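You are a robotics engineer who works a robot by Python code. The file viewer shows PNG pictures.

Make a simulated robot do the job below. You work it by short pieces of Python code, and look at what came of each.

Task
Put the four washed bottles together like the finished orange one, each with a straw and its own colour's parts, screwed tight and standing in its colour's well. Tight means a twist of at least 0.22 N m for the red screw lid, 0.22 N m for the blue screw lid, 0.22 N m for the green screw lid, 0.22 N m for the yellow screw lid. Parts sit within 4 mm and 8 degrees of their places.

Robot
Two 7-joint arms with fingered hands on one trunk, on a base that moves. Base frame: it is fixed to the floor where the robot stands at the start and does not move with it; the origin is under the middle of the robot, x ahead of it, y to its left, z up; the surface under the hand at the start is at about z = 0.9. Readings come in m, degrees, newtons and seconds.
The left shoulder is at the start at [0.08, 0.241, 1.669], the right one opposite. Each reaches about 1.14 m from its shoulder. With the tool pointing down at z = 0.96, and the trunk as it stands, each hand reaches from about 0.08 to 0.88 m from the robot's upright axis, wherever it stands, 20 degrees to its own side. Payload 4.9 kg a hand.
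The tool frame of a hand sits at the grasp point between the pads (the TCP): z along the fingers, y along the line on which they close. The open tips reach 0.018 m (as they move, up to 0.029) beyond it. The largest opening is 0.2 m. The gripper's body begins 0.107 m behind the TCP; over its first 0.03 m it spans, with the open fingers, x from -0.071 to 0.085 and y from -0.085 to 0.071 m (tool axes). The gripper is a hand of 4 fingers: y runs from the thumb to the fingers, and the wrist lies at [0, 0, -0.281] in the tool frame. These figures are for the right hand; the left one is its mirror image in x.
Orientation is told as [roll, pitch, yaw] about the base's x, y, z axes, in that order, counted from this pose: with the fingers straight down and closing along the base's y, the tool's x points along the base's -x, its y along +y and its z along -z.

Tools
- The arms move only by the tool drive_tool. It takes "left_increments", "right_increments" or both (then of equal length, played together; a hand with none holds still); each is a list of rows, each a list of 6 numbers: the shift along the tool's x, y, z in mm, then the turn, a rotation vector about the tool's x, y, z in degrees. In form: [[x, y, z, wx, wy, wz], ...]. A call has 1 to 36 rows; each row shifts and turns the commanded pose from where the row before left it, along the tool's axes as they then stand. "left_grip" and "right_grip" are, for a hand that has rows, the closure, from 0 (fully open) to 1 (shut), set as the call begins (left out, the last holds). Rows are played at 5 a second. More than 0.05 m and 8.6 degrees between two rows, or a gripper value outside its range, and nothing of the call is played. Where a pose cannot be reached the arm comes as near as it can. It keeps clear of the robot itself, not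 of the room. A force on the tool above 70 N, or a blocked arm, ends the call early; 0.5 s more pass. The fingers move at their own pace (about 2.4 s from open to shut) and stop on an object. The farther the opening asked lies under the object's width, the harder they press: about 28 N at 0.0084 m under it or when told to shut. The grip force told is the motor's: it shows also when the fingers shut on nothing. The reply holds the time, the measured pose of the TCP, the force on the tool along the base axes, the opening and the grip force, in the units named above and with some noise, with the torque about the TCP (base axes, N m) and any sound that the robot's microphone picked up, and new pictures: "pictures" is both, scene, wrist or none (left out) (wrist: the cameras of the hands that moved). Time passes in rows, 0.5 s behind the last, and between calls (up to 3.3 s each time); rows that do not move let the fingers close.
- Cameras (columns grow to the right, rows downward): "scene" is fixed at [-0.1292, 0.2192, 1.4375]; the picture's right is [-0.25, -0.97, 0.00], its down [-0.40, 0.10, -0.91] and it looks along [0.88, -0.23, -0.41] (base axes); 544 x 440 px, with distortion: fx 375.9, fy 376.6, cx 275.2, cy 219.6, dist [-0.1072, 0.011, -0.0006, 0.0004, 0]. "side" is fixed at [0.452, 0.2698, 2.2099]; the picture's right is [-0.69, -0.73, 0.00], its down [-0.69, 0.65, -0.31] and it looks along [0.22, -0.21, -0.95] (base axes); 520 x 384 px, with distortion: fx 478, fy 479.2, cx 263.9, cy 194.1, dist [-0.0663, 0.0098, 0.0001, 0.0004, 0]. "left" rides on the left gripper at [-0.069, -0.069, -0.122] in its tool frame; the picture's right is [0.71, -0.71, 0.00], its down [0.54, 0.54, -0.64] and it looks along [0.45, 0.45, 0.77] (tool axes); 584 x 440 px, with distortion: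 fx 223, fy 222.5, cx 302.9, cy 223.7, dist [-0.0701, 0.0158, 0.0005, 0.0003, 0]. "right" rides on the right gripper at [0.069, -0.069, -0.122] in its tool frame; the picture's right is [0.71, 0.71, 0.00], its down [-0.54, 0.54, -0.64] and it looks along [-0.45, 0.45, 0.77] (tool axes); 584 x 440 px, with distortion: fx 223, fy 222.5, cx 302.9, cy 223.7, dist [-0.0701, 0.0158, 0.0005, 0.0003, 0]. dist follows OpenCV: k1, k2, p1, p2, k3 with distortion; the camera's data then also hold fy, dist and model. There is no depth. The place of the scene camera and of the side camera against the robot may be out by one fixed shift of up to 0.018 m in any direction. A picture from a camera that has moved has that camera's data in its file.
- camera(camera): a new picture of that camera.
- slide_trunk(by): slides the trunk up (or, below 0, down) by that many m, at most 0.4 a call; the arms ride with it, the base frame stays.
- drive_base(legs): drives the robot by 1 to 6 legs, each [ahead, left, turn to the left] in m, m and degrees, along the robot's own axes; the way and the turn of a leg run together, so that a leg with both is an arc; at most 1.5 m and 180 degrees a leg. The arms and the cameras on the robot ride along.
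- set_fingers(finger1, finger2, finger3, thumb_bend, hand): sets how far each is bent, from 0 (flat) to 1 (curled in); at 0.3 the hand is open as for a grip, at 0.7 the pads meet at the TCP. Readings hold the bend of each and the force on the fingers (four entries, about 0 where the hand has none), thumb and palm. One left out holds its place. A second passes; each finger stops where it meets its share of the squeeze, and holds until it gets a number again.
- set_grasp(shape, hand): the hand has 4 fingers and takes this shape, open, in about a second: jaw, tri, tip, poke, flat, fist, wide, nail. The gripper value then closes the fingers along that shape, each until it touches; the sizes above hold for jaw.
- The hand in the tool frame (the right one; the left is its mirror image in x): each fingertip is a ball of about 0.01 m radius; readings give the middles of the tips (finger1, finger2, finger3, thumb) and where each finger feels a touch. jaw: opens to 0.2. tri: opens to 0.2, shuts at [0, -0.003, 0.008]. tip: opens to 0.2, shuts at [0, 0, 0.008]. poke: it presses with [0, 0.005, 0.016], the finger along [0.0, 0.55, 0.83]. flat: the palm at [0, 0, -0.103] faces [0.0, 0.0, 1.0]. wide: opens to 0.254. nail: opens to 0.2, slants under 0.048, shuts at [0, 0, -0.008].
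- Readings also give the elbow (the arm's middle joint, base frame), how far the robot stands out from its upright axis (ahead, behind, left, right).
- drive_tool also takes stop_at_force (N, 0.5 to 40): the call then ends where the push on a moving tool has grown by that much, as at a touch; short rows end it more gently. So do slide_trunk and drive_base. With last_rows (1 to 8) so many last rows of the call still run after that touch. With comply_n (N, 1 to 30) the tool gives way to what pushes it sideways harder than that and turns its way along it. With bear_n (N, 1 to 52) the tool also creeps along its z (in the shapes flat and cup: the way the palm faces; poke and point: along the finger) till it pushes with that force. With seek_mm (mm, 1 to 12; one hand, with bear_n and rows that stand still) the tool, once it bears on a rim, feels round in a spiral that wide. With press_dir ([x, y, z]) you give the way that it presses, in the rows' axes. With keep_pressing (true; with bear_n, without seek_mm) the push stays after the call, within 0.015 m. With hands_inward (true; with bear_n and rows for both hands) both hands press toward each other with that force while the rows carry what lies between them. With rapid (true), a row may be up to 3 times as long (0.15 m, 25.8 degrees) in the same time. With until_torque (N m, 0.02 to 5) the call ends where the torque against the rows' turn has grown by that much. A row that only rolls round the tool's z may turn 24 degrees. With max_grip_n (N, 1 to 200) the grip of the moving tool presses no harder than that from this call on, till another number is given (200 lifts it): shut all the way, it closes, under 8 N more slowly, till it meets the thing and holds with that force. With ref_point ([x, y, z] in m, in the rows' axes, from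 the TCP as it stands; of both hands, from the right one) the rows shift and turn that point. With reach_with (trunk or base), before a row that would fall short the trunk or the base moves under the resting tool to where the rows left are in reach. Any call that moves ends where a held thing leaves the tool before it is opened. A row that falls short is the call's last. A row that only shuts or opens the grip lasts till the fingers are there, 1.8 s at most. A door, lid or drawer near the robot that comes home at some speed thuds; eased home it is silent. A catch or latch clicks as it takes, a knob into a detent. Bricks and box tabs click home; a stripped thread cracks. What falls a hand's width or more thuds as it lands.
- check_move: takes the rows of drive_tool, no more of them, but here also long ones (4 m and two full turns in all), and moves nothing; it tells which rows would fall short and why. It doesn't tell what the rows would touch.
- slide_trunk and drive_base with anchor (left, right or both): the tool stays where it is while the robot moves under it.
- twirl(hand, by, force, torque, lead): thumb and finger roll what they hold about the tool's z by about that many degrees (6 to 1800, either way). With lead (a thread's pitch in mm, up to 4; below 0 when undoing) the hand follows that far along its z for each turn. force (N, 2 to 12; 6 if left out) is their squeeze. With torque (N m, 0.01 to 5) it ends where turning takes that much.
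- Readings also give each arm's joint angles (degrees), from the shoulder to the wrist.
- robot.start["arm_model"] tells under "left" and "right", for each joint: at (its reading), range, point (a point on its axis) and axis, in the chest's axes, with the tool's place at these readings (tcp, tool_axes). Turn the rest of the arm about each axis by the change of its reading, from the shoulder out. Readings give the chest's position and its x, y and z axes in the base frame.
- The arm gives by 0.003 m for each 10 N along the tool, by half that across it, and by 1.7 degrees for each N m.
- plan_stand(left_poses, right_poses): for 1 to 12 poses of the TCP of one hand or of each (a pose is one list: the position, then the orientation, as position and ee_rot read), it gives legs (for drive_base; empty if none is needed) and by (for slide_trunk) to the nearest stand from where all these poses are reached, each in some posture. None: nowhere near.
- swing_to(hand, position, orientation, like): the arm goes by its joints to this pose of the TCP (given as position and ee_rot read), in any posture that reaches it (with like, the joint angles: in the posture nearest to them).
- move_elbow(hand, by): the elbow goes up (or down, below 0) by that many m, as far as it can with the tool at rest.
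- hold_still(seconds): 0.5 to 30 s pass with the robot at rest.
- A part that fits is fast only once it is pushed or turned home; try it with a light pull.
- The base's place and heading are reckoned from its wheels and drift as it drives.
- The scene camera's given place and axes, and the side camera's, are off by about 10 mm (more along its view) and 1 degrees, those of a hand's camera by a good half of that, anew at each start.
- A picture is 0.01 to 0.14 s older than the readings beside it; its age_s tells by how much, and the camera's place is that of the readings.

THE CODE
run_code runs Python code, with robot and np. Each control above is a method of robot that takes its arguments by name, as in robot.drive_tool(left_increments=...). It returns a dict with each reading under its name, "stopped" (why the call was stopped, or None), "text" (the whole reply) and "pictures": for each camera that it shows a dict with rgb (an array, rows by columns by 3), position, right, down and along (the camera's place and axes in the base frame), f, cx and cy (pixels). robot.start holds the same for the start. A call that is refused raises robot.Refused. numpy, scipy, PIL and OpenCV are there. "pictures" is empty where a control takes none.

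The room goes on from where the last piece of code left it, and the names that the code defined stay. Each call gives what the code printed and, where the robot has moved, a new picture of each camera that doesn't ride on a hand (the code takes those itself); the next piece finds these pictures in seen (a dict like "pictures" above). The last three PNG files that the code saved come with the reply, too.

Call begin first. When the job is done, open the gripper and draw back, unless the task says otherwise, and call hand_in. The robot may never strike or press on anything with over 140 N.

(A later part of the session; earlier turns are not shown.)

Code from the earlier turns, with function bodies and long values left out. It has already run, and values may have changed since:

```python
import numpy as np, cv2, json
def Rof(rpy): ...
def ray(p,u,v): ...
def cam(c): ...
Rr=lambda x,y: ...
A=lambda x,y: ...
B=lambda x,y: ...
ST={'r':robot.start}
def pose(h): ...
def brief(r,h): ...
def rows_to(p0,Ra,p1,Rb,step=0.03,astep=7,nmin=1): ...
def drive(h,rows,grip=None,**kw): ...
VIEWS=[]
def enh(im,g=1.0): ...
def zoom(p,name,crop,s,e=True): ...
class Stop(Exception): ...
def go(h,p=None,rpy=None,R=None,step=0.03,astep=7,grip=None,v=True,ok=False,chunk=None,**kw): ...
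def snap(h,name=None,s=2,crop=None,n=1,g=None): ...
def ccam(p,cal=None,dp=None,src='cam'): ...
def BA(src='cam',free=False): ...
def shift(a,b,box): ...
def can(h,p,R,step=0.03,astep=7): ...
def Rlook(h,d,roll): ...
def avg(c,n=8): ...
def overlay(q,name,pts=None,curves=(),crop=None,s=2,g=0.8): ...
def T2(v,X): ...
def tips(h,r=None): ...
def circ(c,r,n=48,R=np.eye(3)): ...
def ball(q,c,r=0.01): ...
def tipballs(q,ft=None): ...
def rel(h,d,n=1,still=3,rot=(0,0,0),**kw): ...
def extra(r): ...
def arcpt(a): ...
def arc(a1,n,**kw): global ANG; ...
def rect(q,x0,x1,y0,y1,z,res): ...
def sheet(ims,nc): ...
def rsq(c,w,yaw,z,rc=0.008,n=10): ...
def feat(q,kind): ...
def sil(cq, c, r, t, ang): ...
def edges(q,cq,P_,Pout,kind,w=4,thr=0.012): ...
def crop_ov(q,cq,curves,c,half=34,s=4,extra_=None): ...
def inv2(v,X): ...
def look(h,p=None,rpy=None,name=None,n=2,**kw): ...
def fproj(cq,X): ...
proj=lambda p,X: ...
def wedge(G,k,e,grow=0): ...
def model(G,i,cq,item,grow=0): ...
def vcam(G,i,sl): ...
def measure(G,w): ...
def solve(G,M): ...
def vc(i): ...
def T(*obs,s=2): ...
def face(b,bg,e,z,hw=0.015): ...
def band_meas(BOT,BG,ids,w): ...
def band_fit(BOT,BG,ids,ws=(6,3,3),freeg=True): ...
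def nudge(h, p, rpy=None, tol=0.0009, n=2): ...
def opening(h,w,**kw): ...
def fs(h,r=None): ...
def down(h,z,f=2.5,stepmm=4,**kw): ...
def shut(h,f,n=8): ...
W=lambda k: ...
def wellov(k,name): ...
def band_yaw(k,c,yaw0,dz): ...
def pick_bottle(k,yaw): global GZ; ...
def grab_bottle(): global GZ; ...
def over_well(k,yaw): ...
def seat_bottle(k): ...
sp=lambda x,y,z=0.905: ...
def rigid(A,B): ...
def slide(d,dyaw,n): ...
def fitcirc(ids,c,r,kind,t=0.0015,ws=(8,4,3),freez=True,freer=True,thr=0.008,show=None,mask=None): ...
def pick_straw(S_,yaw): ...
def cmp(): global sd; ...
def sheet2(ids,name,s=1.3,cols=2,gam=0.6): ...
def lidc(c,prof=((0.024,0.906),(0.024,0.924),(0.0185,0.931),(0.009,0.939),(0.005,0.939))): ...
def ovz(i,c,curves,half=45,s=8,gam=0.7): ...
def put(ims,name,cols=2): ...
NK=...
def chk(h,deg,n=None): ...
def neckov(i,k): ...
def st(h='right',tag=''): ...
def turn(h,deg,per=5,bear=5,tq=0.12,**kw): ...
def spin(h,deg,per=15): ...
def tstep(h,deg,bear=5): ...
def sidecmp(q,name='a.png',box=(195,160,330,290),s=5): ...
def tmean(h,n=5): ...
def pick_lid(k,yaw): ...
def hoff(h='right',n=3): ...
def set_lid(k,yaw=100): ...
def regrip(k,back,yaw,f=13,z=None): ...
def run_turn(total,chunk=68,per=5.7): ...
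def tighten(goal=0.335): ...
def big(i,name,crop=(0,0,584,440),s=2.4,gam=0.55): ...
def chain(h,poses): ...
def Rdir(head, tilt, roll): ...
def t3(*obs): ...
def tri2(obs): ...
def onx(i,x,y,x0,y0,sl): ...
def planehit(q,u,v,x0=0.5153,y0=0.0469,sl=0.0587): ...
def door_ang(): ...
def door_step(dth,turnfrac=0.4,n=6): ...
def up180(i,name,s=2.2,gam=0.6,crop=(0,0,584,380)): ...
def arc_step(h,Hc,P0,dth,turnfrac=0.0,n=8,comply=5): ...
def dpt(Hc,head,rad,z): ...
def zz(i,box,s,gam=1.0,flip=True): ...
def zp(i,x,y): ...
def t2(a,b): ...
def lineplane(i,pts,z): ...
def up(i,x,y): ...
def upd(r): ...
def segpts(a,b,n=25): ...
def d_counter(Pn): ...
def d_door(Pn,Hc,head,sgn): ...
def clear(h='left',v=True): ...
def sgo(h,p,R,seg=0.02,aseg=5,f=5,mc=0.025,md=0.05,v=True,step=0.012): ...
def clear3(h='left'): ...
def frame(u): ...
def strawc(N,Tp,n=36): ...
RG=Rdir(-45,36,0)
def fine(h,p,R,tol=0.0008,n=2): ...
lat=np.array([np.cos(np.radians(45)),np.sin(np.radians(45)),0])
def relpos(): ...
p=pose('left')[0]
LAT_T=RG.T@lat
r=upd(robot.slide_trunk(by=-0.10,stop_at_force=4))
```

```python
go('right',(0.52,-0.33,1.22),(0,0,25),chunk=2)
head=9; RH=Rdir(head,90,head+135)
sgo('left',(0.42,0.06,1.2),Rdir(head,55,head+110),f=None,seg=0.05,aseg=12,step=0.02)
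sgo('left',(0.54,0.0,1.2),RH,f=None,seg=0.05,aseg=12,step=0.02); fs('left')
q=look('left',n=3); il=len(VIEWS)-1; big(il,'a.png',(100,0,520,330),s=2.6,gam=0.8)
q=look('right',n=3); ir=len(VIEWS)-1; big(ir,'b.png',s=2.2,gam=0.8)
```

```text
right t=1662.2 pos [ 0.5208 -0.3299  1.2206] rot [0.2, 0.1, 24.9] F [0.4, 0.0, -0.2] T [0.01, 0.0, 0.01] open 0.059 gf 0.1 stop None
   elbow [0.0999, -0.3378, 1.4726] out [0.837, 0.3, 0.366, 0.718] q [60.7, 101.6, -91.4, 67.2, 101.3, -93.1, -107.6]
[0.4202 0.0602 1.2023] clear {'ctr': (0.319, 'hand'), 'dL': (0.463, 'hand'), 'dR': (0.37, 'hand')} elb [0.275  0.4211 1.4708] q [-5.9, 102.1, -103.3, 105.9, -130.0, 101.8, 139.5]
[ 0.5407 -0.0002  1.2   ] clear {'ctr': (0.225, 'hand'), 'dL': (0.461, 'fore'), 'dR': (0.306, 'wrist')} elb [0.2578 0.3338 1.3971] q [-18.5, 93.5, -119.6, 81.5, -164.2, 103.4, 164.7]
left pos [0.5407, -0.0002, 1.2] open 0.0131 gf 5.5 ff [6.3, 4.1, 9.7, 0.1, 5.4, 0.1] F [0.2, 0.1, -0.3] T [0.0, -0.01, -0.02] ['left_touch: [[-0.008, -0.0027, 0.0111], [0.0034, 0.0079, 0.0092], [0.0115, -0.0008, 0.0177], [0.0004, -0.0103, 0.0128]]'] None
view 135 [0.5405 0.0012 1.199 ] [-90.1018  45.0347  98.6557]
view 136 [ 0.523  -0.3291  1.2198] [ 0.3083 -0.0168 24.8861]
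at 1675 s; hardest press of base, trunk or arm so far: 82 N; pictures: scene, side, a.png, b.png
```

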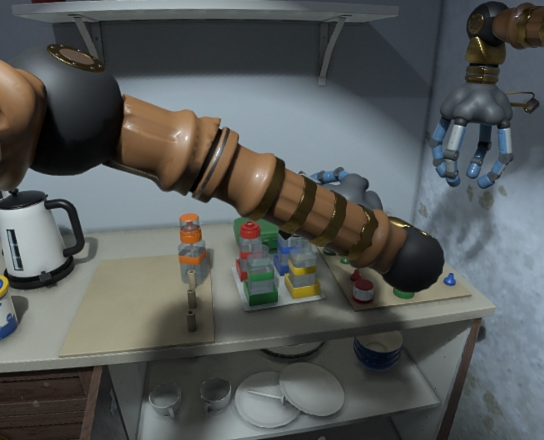

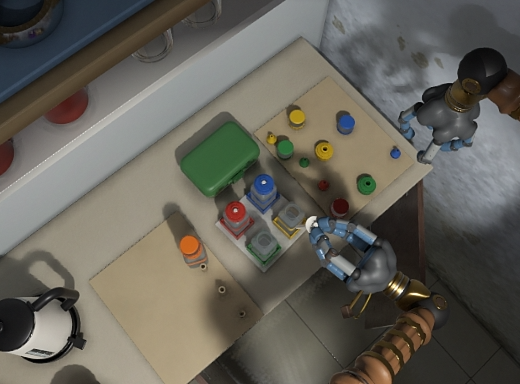

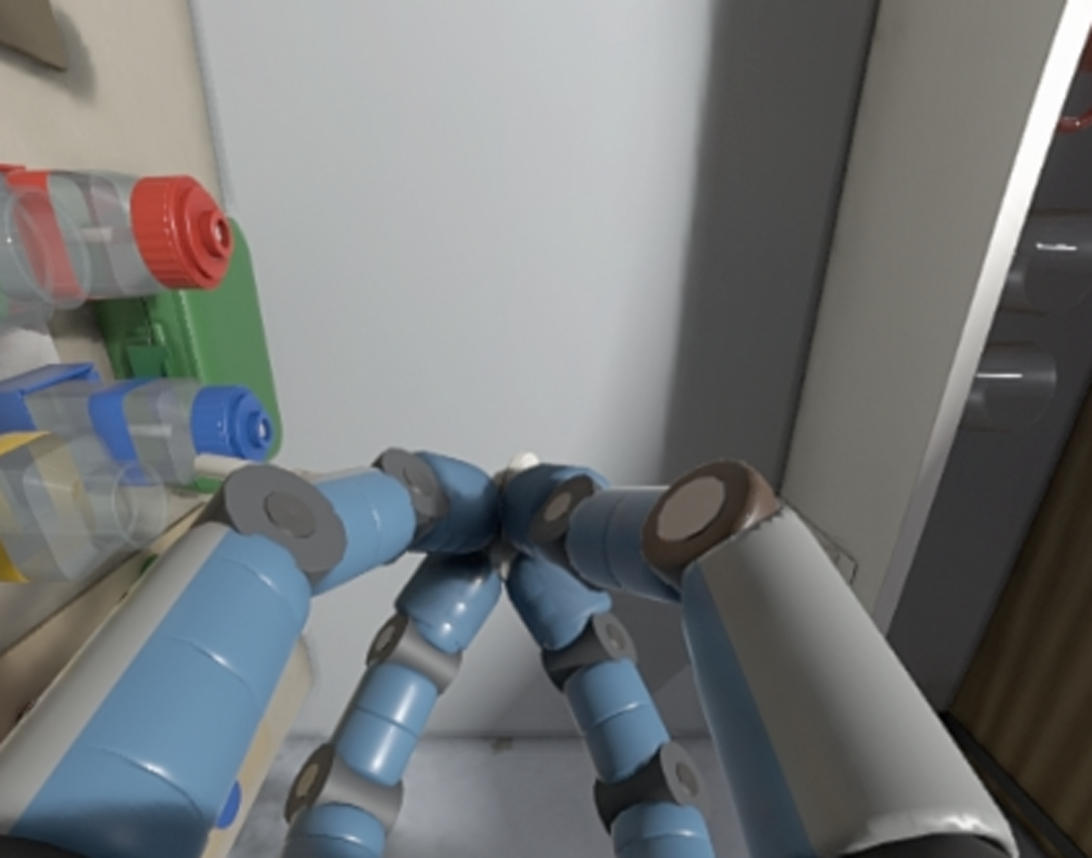

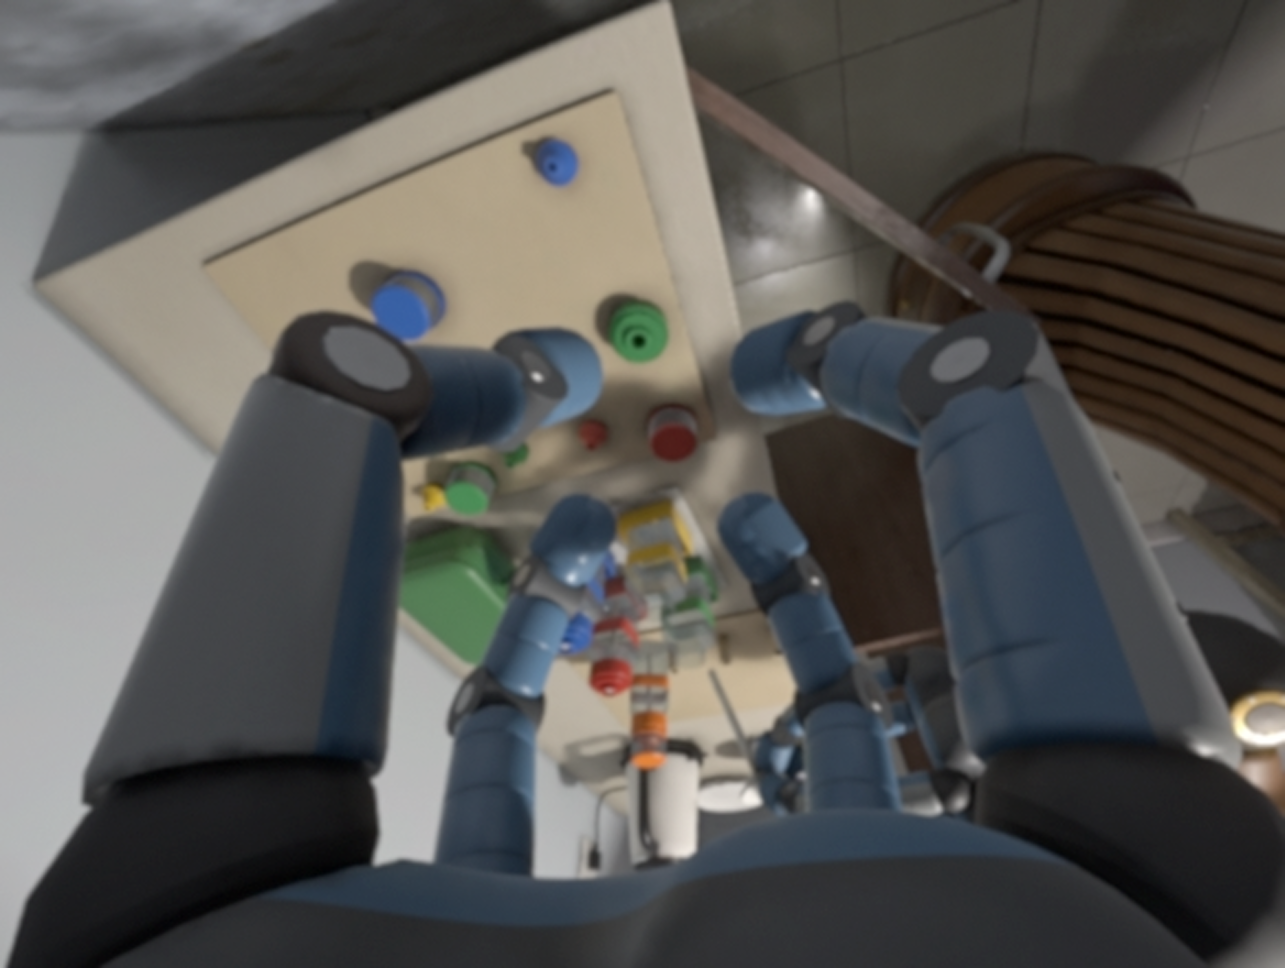

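```python
TIP=tri2([(vc(135),100+197/2.6,464/2.6),(vc(136),711/2.2,671/2.2)]); p,R=pose('left')
print('tip',TIP,'tool',np.round(R.T@(TIP-p),4))
rl=tri2([(vc(135),100+220/2.6,231/2.6),(vc(136),611/2.2,688/2.2)]); print('red nipple',rl,NK['r'])
D0=p+R@np.array([0,0,0.022]); v=TIP-D0; print(np.round(v,4),np.linalg.norm(v))
cur=[circ((*NK[k],1.035),0.02) for k in 'yg']+[circ((*NK[k],1.048),0.0105) for k in 'rb']+[segpts(D0,TIP,12),circ(D0,0.0197,30,frame(v+[1e-6,0,0]))]
put([ovz(135,(0.64,0.02,1.09),cur,90,4,0.8),ovz(136,(0.6,0.0,1.09),cur,60,6,0.8)],'a.png')
```

```text
tip [0.5975 0.0088 1.0931] tool [-0.0756  0.075   0.0576]
red nipple [0.7407 0.0806 1.0513] [0.7401 0.0815]
[ 0.0352  0.0055 -0.1065] 0.11228507699327668
at 1675 s; hardest press of base, trunk or arm so far: 82 N; pictures: a.png
```

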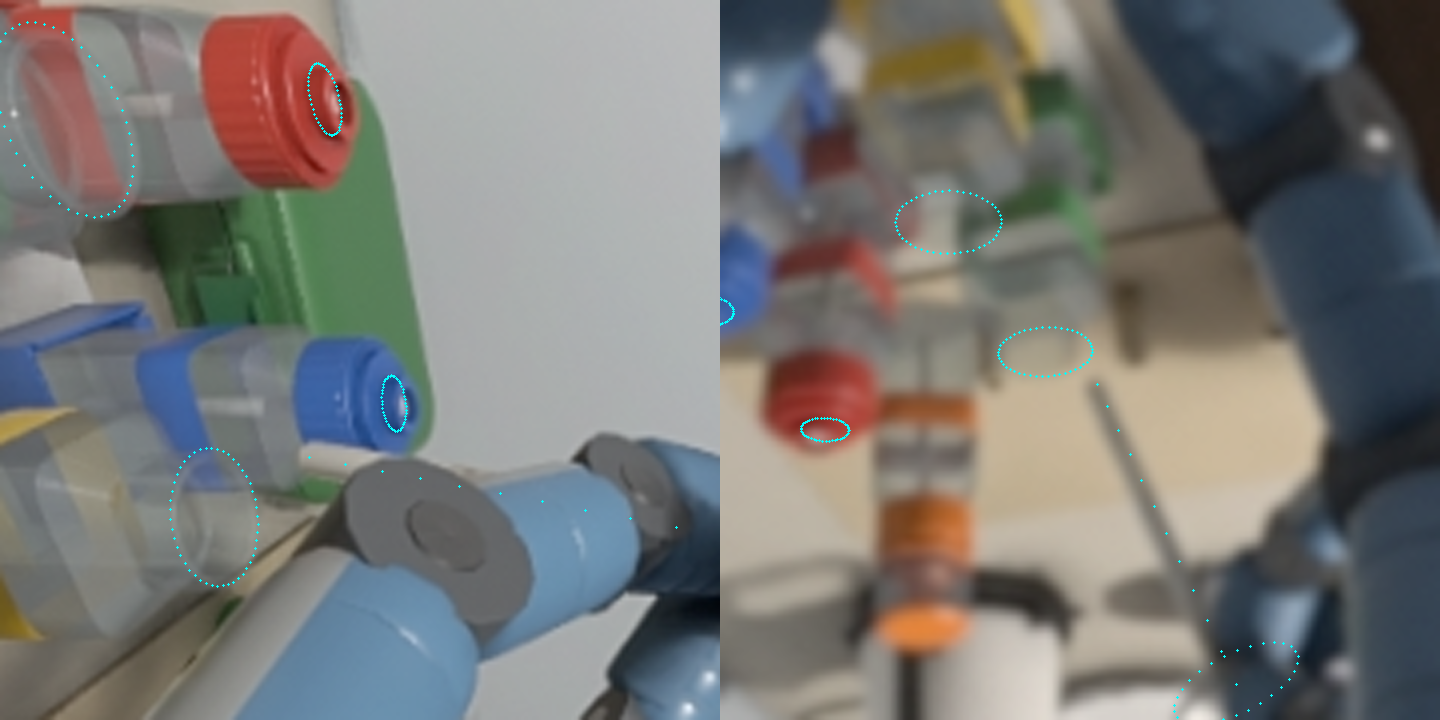

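```python
TT=np.array([-0.0756,0.075,0.0576]); RH2=Rdir(9,74,144)
print(np.round(RH2@(TT-[0,0,0.026]),4))
tp=np.r_[NK['y'],1.06]-RH2@TT; print(tp)
go('left',tp+[0,0,0.02],R=RH2); go('left',tp,R=RH2,v=False); fs('left')
ql=look('left',n=1); il=len(VIEWS)-1; qr=look('right',n=1); ir=len(VIEWS)-1
p,R=pose('left'); cur=[circ((*NK['y'],1.035),0.02),segpts(p+R@np.array([0,0,0.026]),p+R@TT,12)]
put([ovz(il,(0.64,-0.025,1.09),cur,75,5,0.8),ovz(ir,(0.64,-0.025,1.09),cur,62,6,0.8)[:750,:750] if False else cv2.resize(ovz(ir,(0.64,-0.025,1.09),cur,62,6,0.8),(750,750))],'a.png')
```

```text
[ 0.0009  0.0006 -0.1111]
[ 0.6154 -0.0295  1.1782]
left t=1676.0 pos [ 0.6162 -0.0264  1.1997] rot [-67.9, 42.9, 114.8] F [-0.4, -0.1, 0.7] T [0.02, 0.03, 0.0] open 0.0126 gf 5.3 stop None
   elbow [0.2523, 0.3203, 1.3963] out [0.874, 0.3, 0.335, 0.718] q [-19.4, 94.2, -111.7, 66.8, -151.4, 86.9, 153.3]
left pos [0.615, -0.0298, 1.1784] open 0.013 gf 5.2 ff [5.0, 2.5, 7.5, 0.0, 3.5, 0.0] F [0.0, 0.4, -1.0] T [0.01, 0.02, 0.01] ['left_touch: [[-0.0083, -0.0021, 0.0118], [0.0037, 0.008, 0.0088], [0.0141, -0.0013, 0.0166], [0.0002, -0.0122, 0.0133]]'] None
view 137 [ 0.6146 -0.0283  1.1776] [-67.8591  42.8665 114.021 ]
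view 138 [ 0.523  -0.3291  1.2198] [ 0.3083 -0.0168 24.8861]
at 1679 s; hardest press of base, trunk or arm so far: 82 N; pictures: scene, side, a.png
```

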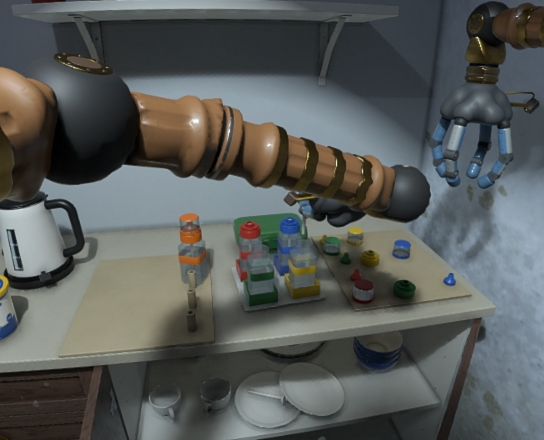

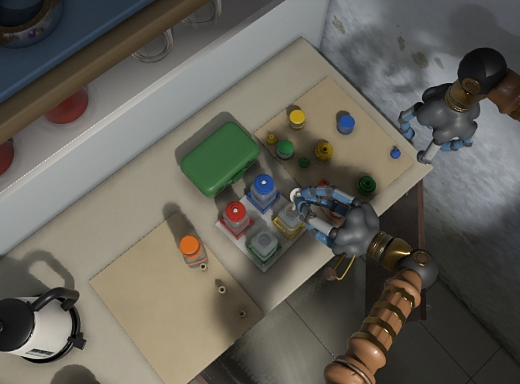

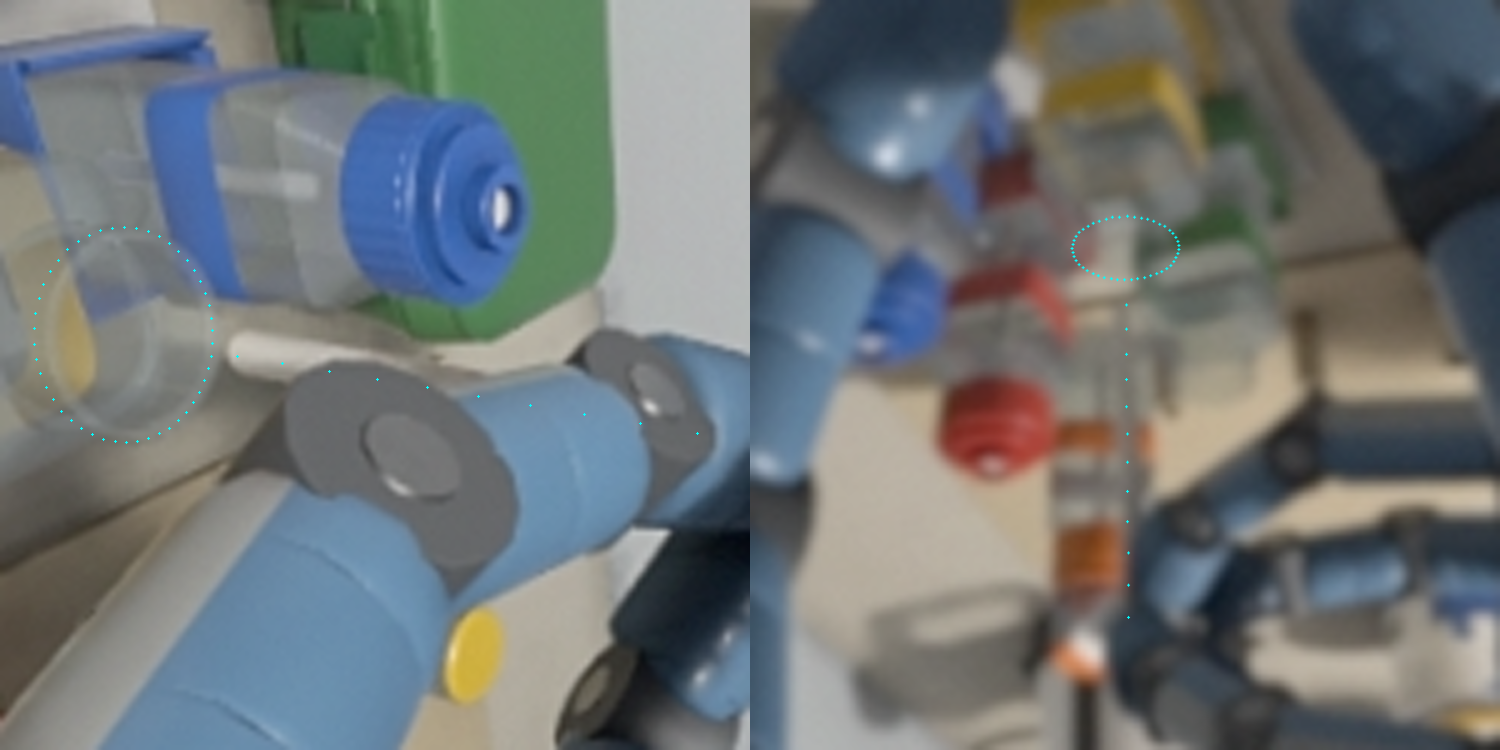

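```python
p=pose('left')[0]
go('left',(p[0],p[1],1.13),R=RH2,step=0.012,stop_at_force=2.5)
go('left',(p[0]-0.001,p[1],1.069),R=RH2,step=0.006,stop_at_force=2.5,ok=True); fs('left')
ql=look('left',n=1); il=len(VIEWS)-1; qr=look('right',n=1); ir=len(VIEWS)-1
cur=[circ((*NK['y'],1.035),0.02)]
put([ovz(il,(0.64,-0.025,1.04),cur,75,5,0.8),cv2.resize(ovz(ir,(0.64,-0.025,1.04),cur,47,8,0.8),(750,750))],'a.png')
```

```text
left t=1681.1 pos [ 0.6148 -0.0311  1.1296] rot [-67.8, 42.8, 114.6] F [-0.2, -0.1, 0.5] T [0.0, -0.01, 0.0] open 0.0132 gf 5.9 stop None
   elbow [0.2425, 0.3054, 1.3551] out [0.874, 0.3, 0.337, 0.718] q [-21.6, 88.5, -113.6, 62.1, -154.8, 84.8, 156.2]
left t=1684.1 pos [ 0.6145 -0.031   1.0687] rot [-67.8, 42.7, 114.7] F [0.1, -0.5, 0.7] T [-0.04, -0.02, -0.01] open 0.012 gf 6.2 stop None
   elbow [0.2359, 0.2979, 1.3166] out [0.874, 0.3, 0.339, 0.718] q [-23.5, 83.6, -115.0, 57.2, -157.5, 82.4, 158.6]
left pos [0.6145, -0.031, 1.0687] open 0.012 gf 6.2 ff [3.9, 3.1, 6.4, 0.0, 4.1, 0.1] F [0.1, -0.5, 0.7] T [-0.04, -0.02, -0.01] ['left_touch: [[-0.0075, -0.0015, 0.0111], [0.0027, 0.0081, 0.0091], [0.0118, -0.0003, 0.0168], [-0.0001, -0.0106, 0.0123]]'] None
view 139 [ 0.6155 -0.0308  1.0688] [-67.8089  42.7996 114.6232]
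view 140 [ 0.523  -0.3292  1.2198] [ 0.3083 -0.0168 24.8861]
at 1686 s; hardest press of base, trunk or arm so far: 82 N; pictures: scene, side, a.png
```

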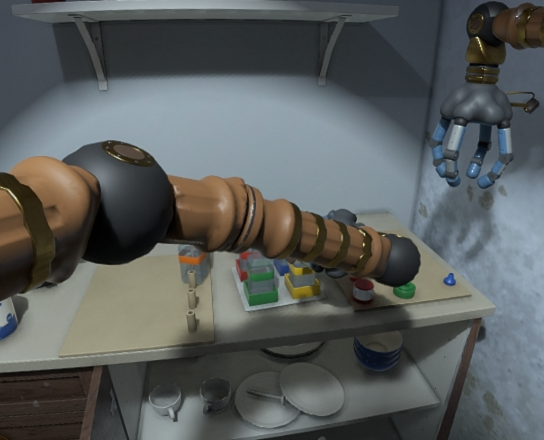

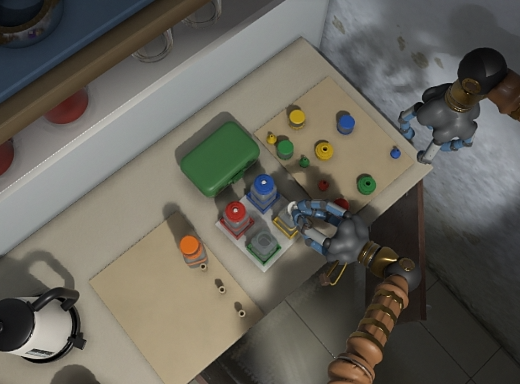

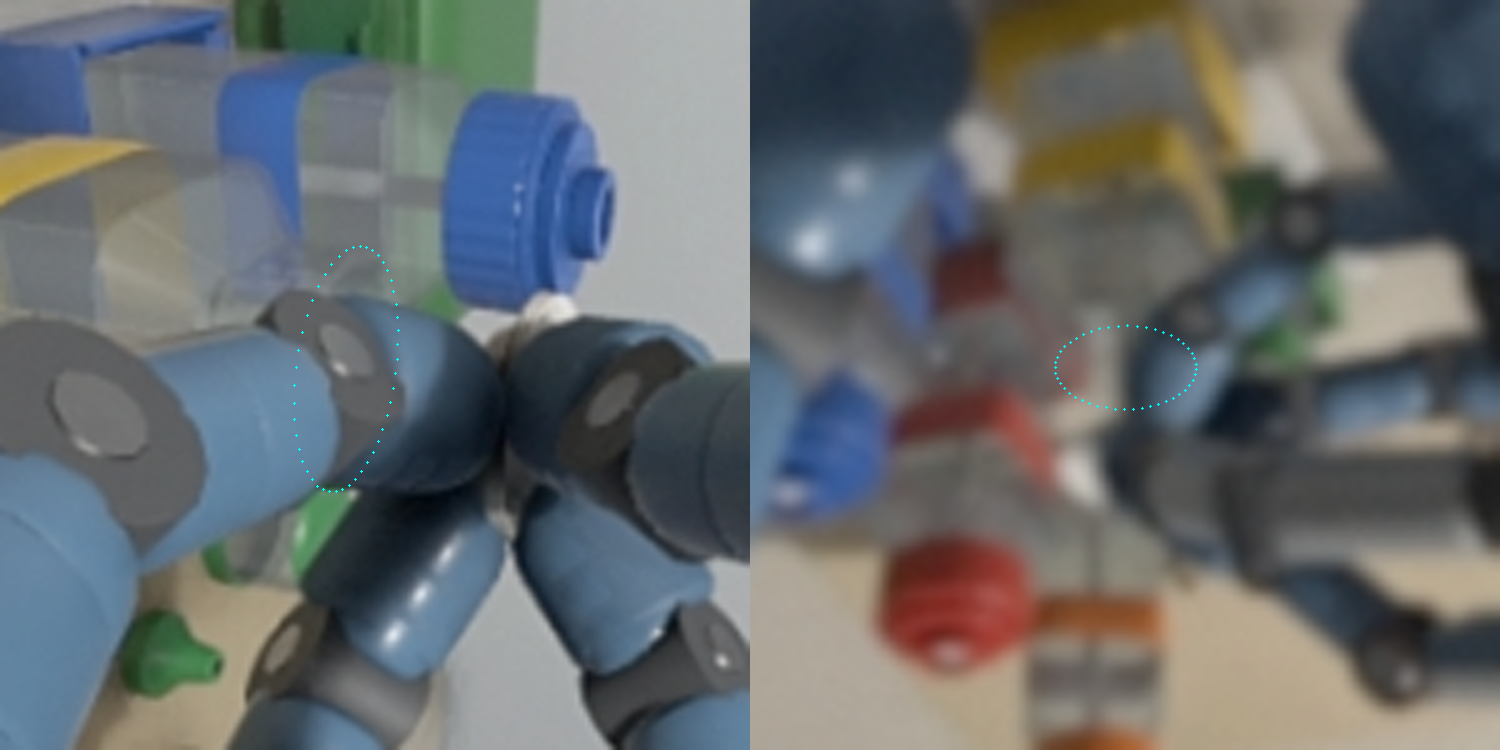

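```python
opening('left',0.024); fs('left')
hd9=np.array([np.cos(np.radians(9)),np.sin(np.radians(9)),0])
rel('left',list(-hd9*30),n=8,still=1); fs('left')
opening('left',0.08) if False else None
rel('left',list(-hd9*25+np.array([0,0,40])),n=3,still=2)
ql=look('left',n=3); il=len(VIEWS)-1; qr=look('right',n=3); ir=len(VIEWS)-1
put([ovz(il,(0.64,-0.025,1.04),cur,75,5,0.8),cv2.resize(ovz(ir,(0.64,-0.025,1.04),cur,47,8,0.8),(750,750))],'a.png')
q=avg('side',3); sidecmp(q,'b.png')
```

```text
left pos [0.6146, -0.031, 1.0689] open 0.0231 gf 0.1 ff [0.0, 0.0, 0.0, 0.0, 0.0, 0.1] F [0.2, -0.05, -0.04] T [-0.03, 0.01, 0.0] [] None
left pos [0.5844, -0.0344, 1.0696] open 0.0231 gf 0.1 ff [0.0, 0.0, 0.0, 0.0, 0.1, 0.1] F [-0.2, -0.1, -0.7] T [-0.01, 0.0, -0.01] [] None
view 141 [ 0.5602 -0.0373  1.1084] [-67.6613  42.8722 114.7314]
view 142 [ 0.523  -0.3291  1.2198] [ 0.3067 -0.0152 24.8861]
at 1693 s; hardest press of base, trunk or arm so far: 82 N; pictures: scene, side, a.png, b.png
```

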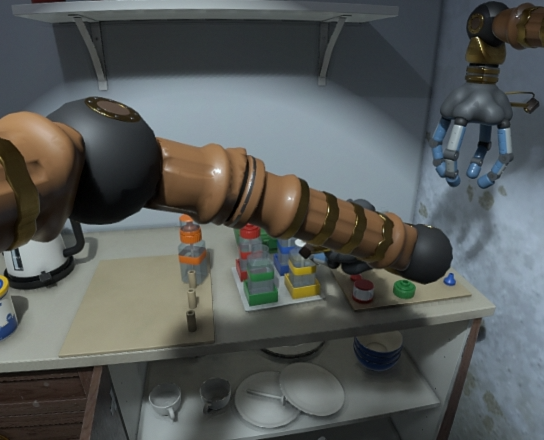

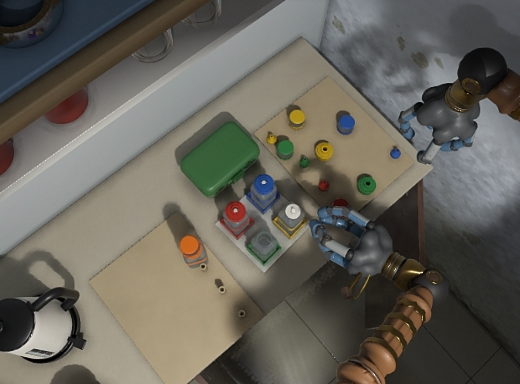

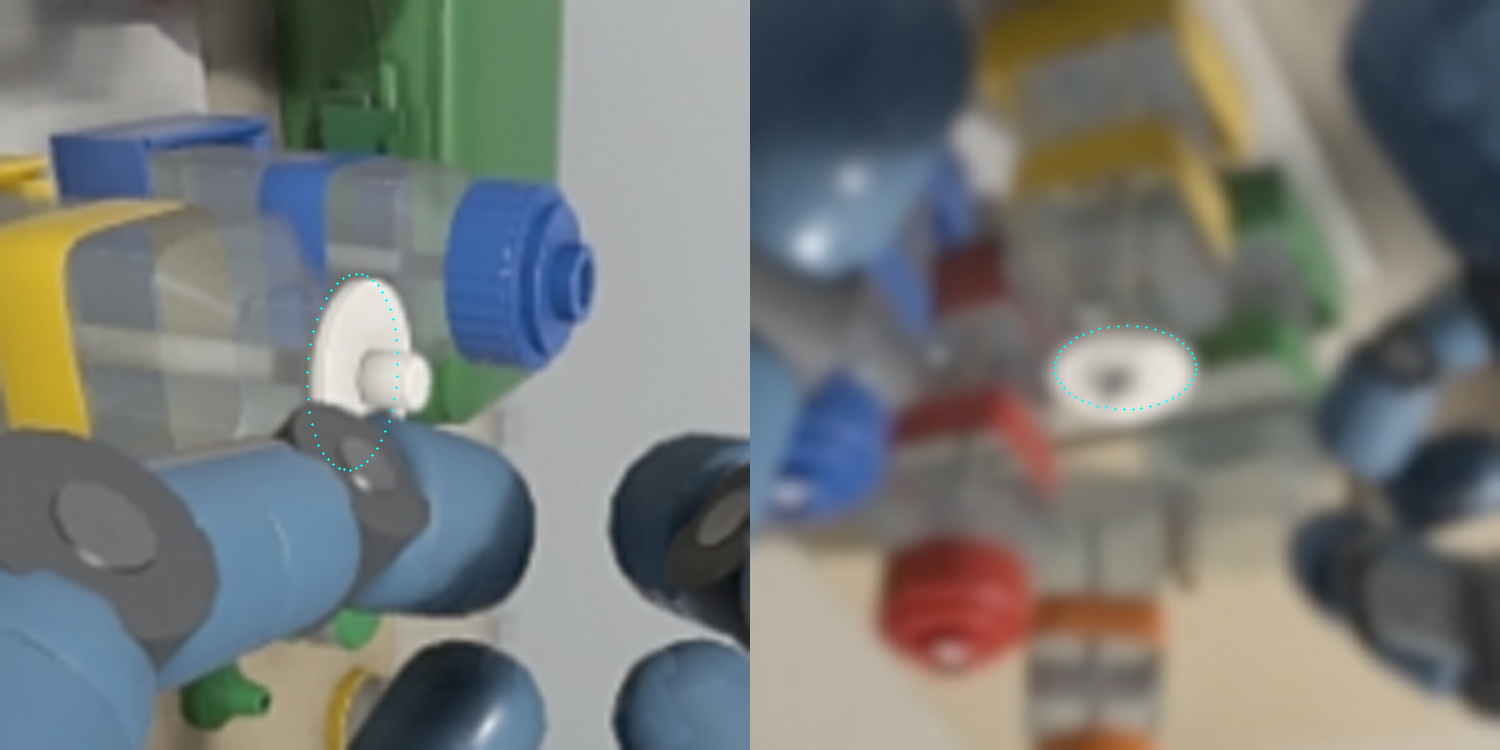

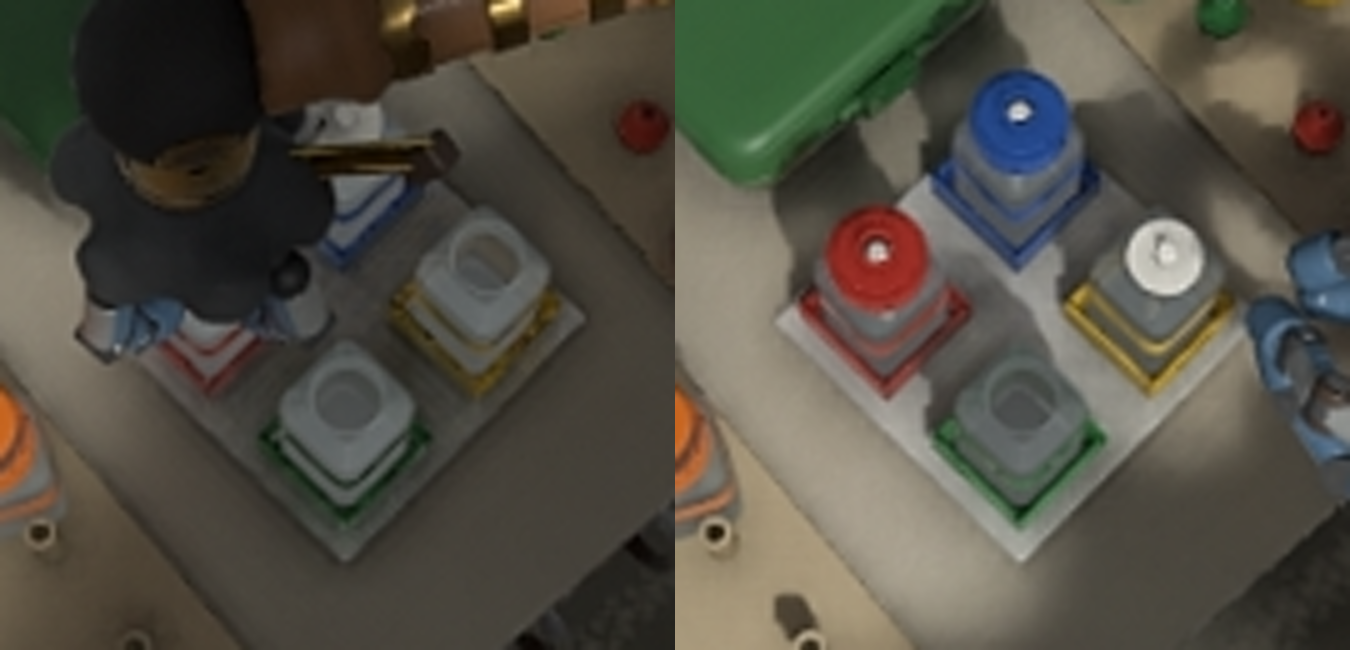

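```python
sgo('left',(0.50,0.0,1.16),Rdir(9,65,135),f=None,seg=0.05,aseg=12,step=0.02,v=False)
sgo('left',(0.40,0.08,1.15),Rdir(0,35,80),f=None,seg=0.05,aseg=15,step=0.02,v=False)
sgo('left',(0.33,0.10,1.10),Rof((0,0,-15)),f=None,seg=0.05,aseg=20,step=0.02)
ims=[]
def shot():
    q=cam('scene'); u=np.array(proj(q,pose('left')[0]+[0,0,0.05])).ravel(); x,y=int(u[0]),int(u[1])
    im=np.pad(np.asarray(q['rgb']),((150,150),(150,150),(0,0)))[y+150-90:y+150+80,x+150-115:x+150+115].astype(float)
    im=(255*(im/np.percentile(im,99)).clip(0,1)**0.7).astype(np.uint8); return cv2.resize(im,None,fx=2,fy=2,interpolation=cv2.INTER_CUBIC)
for sh in ('poke','tri','tip','fist'):
    r=upd(robot.set_grasp(shape=sh,hand='left')); r=upd(robot.hold_still(seconds=1)); print(sh,r['left_bend'],r['left_fingertips']); ims.append(shot())
r=upd(robot.set_grasp(shape='jaw',hand='left'))
for b in (0.0,0.15,0.7,0.78,0.85,0.92,1.0):
    r=upd(robot.set_fingers(finger2=b,hand='left')); r=upd(robot.hold_still(seconds=1)); print(b,r['left_bend'],r['left_fingertips'][1])
    if b in (0.85,1.0): ims.append(shot())
r=upd(robot.set_grasp(shape='jaw',hand='left'))
put(ims,'a.png',3)
```

```text
[0.3306 0.1005 1.0984] clear {'ctr': (0.27, 'hand'), 'dL': (0.384, 'hand'), 'dR': (0.342, 'hand')} elb [0.2875 0.5123 1.4583] q [6.0, 100.8, -100.4, 98.9, -80.9, 77.7, -14.5]
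poke [0.75, 0.75, 0.75, 0.8] [[-0.0341, 0.0001, -0.0392], [0.0, 0.0339, -0.0381], [0.0345, 0.0005, -0.0384], [0.0003, -0.0001, 0.0084]]
tri [0.3, 0.3, 0.3, 0.3] [[-0.1105, 0.0008, 0.0082], [0.0005, 0.1087, 0.0076], [0.1092, -0.0002, 0.0079], [0.0008, -0.1103, 0.0081]]
tip [0.0, 0.3, 0.0, 0.3] [[-0.1446, -0.0001, -0.013], [0.0005, 0.1087, 0.0076], [0.1456, -0.0003, -0.0134], [0.0008, -0.1103, 0.0081]]
fist [0.78, 0.79, 0.77, 1.0] [[-0.0033, -0.0007, -0.0134], [0.0102, -0.0013, -0.0131], [0.0011, -0.0141, -0.01], [-0.0002, 0.0018, -0.028]]
0.0 [0.3, 0.18, 0.3, 0.3] [0.0002, 0.1284, -0.0014]
0.15 [0.3, 0.15, 0.3, 0.3] [-0.0002, 0.1316, -0.0044]
0.7 [0.3, 0.34, 0.3, 0.3] [0.0, 0.1005, 0.0099]
0.78 [0.3, 0.48, 0.3, 0.32] [-0.0005, 0.0634, 0.014]
0.85 [0.3, 0.65, 0.3, 0.32] [-0.0004, 0.0257, 0.0052]
0.92 [0.3, 0.8, 0.3, 0.33] [-0.0001, -0.0042, -0.0165]
1.0 [0.3, 0.94, 0.3, 0.29] [-0.0005, -0.024, -0.044]
at 1731 s; hardest press of base, trunk or arm so far: 82 N; pictures: scene, side, a.png
```

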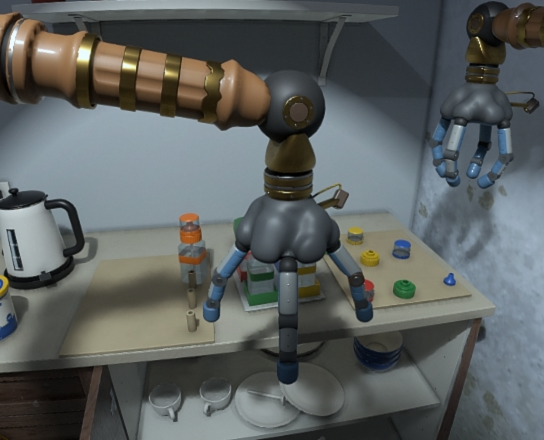

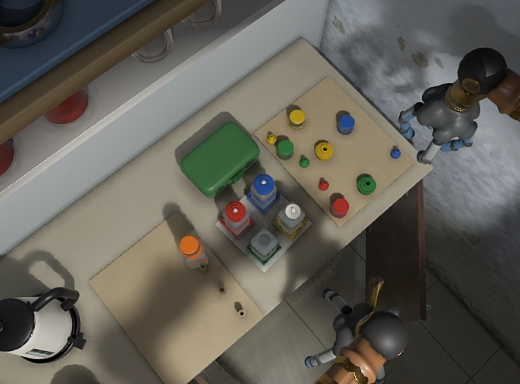

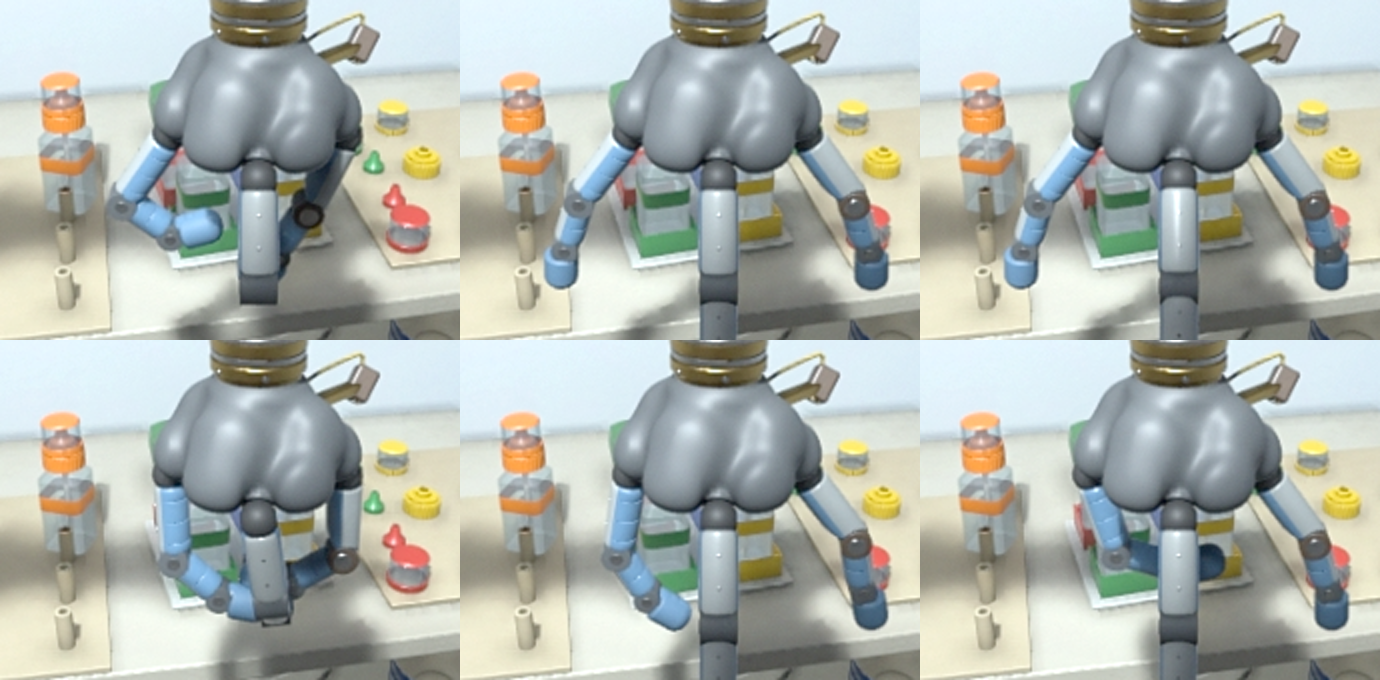

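```python
for uv in ((520,22),(690,41)):
    o,d=ray(*up(121,*uv)); o=np.array(o); d=np.array(d); print([np.round(o+d*(x-o[0])/d[0],3) for x in (0.53,0.56,0.6)])
up180(121,'a.png',s=5,gam=0.5,crop=(180,300,420,400))
print('back rail',tri2([up(123,760,82),up(124,620,62)]))
opening('left',0.04)
PT=np.array([0.1456,0,-0.0134])
print(pose('right')[0],ST['r']['chest position'],ST['r']['right_elbow'])
```

```text
[array([ 0.53 , -0.042,  0.811]), array([ 0.56 , -0.045,  0.826]), array([ 0.6  , -0.049,  0.845])]
[array([ 0.53 , -0.15 ,  0.815]), array([ 0.56 , -0.164,  0.83 ]), array([ 0.6  , -0.183,  0.85 ])]
back rail [ 0.7636 -0.0037  0.7852]
[ 0.5207 -0.33    1.2208] [-0.2284, 0.2563, 1.3838] [0.1008, -0.3393, 1.472]
at 1735 s; hardest press of base, trunk or arm so far: 82 N; pictures: scene, side, a.png
```

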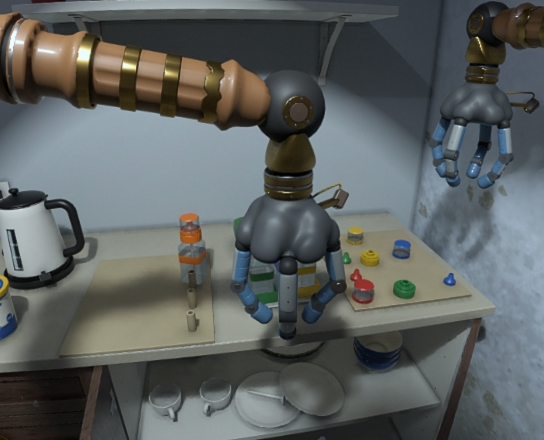

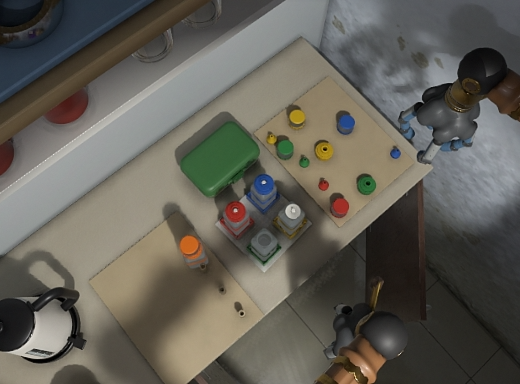

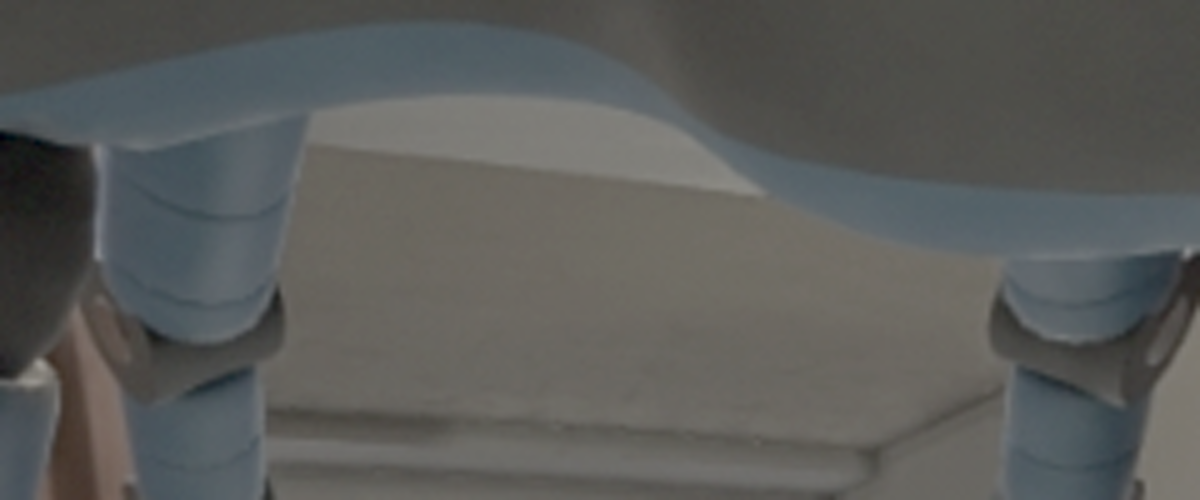

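```python
go('left',(0.33,0.25,1.12),(0,0,-15),v=False)
go('right',(0.55,-0.13,1.36),(0,0,25),chunk=2)
r=upd(robot.drive_base(legs=[[0.0,-0.13,0]],stop_at_force=8)); print(r['stopped'],r['robot x, y, heading'],pose('left')[0],pose('right')[0],r['right_elbow'])
r=upd(robot.slide_trunk(by=-0.21,stop_at_force=6)); print(r['stopped'],r['chest position'],pose('left')[0],pose('right')[0],r['right_elbow']); clear()
def ptcp(P_,R): return np.array(P_)-R@PT
for head,tilt in ((-20,68),(-10,68),(-29,66)):
    RP=Rdir(head,tilt,head)
    print(head,tilt,chain('left',[((0.36,0.1,0.8),Rdir(head,30,head)),((0.45,0.07,0.70),RP),(ptcp((0.55,0.09,0.565),RP),RP),(ptcp((0.665,0.045,0.565),RP),RP),(ptcp((0.665,0.045,0.538),RP),RP),(ptcp((0.575,0.04,0.545),RP),RP)])[:170].replace('\n',' '))
```

```text
right t=1742.1 pos [ 0.5474 -0.1315  1.3605] rot [0.1, 0.0, 25.3] F [-0.2, 0.4, -0.3] T [-0.04, 0.0, 0.01] open 0.059 gf 0.1 stop None
   elbow [0.1571, -0.2609, 1.5493] out [0.864, 0.3, 0.458, 0.609] q [48.5, 111.0, -85.3, 69.8, 108.3, -101.1, -90.8]
None [-0.2361, 0.1304, 0.4] [0.3306 0.1174 1.119 ] [ 0.5485 -0.2616  1.36  ] [0.1555, -0.3923, 1.5525]
None [-0.2276, 0.1301, 1.1804] [0.3307 0.1171 0.9098] [ 0.5479 -0.2613  1.1508] [0.1594, -0.3905, 1.3405]
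clear {'ctr': (0.126, 'hand'), 'dL': (0.251, 'hand'), 'dR': (0.215, 'hand')} elb [0.2594 0.5172 1.2797] q [24.5, 103.8, -98.6, 113.4, -80.9, 76.8, -18.4]
-20 68 left hand would fall short: row 2, 3, 4, 5, 6 (row 2: joint 3, 5 at its end (1 is at the shoulder); short by 0.065 m and 19.0 degrees; another posture of the arm reaches 
-10 68 left hand would fall short: row 2, 3, 4, 5, 6 (row 2: joint 3, 5 at its end (1 is at the shoulder); short by 0.033 m and 10.0 degrees; another posture of the arm reaches 
-29 66 left hand would fall short: row 2, 3, 4, 5, 6 (row 2: joint 5 at its end (1 is at the shoulder); short by 0.074 m and 19.0 degrees; another posture of the arm reaches the
at 1759 s; hardest press of base, trunk or arm so far: 82 N; pictures: scene, side
```

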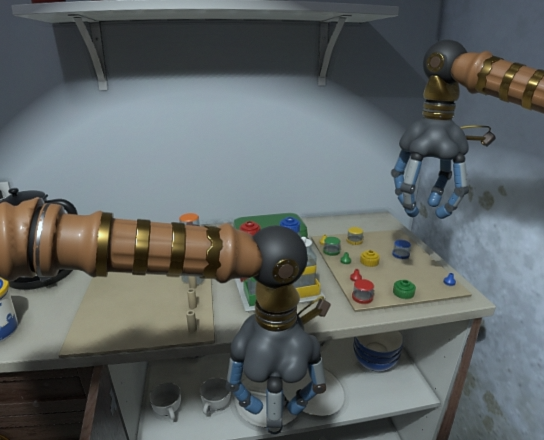

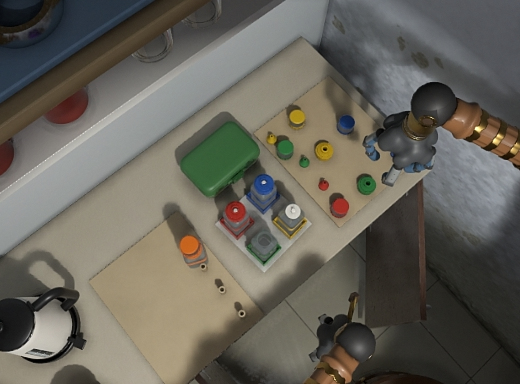

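```python
for head,tilt in ((5,68),(15,68),(25,68),(10,62),(20,62)):
    RP=Rdir(head,tilt,head)
    print(head,tilt,chain('left',[((0.36,0.08,0.8),Rdir(head,30,head)),((0.47,0.07,0.69),RP),(ptcp((0.55,0.07,0.565),RP),RP),(ptcp((0.665,0.045,0.565),RP),RP),(ptcp((0.665,0.045,0.538),RP),RP),(ptcp((0.575,0.04,0.545),RP),RP)])[:190].replace('\n',' '))
```

```text
5 68 every row is in reach left fingertips at the last pose, as now bent (base frame): [[0.66, 0.047, 0.7], [0.647, 0.075, 0.672], [0.638, 0.045, 0.644], [0.652, 0.016, 0.672]]
15 68 every row is in reach left fingertips at the last pose, as now bent (base frame): [[0.658, 0.062, 0.7], [0.639, 0.087, 0.672], [0.636, 0.056, 0.644], [0.655, 0.03, 0.672]]
25 68 every row is in reach left fingertips at the last pose, as now bent (base frame): [[0.653, 0.076, 0.7], [0.63, 0.097, 0.672], [0.632, 0.066, 0.644], [0.655, 0.044, 0.672]]
10 62 every row is in reach left fingertips at the last pose, as now bent (base frame): [[0.675, 0.057, 0.69], [0.656, 0.083, 0.664], [0.647, 0.052, 0.637], [0.666, 0.025, 0.664]]
20 62 every row is in reach left fingertips at the last pose, as now bent (base frame): [[0.67, 0.074, 0.69], [0.647, 0.096, 0.664], [0.644, 0.064, 0.637], [0.667, 0.041, 0.664]]
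at 1759 s; hardest press of base, trunk or arm so far: 82 N; pictures: scene, side
```

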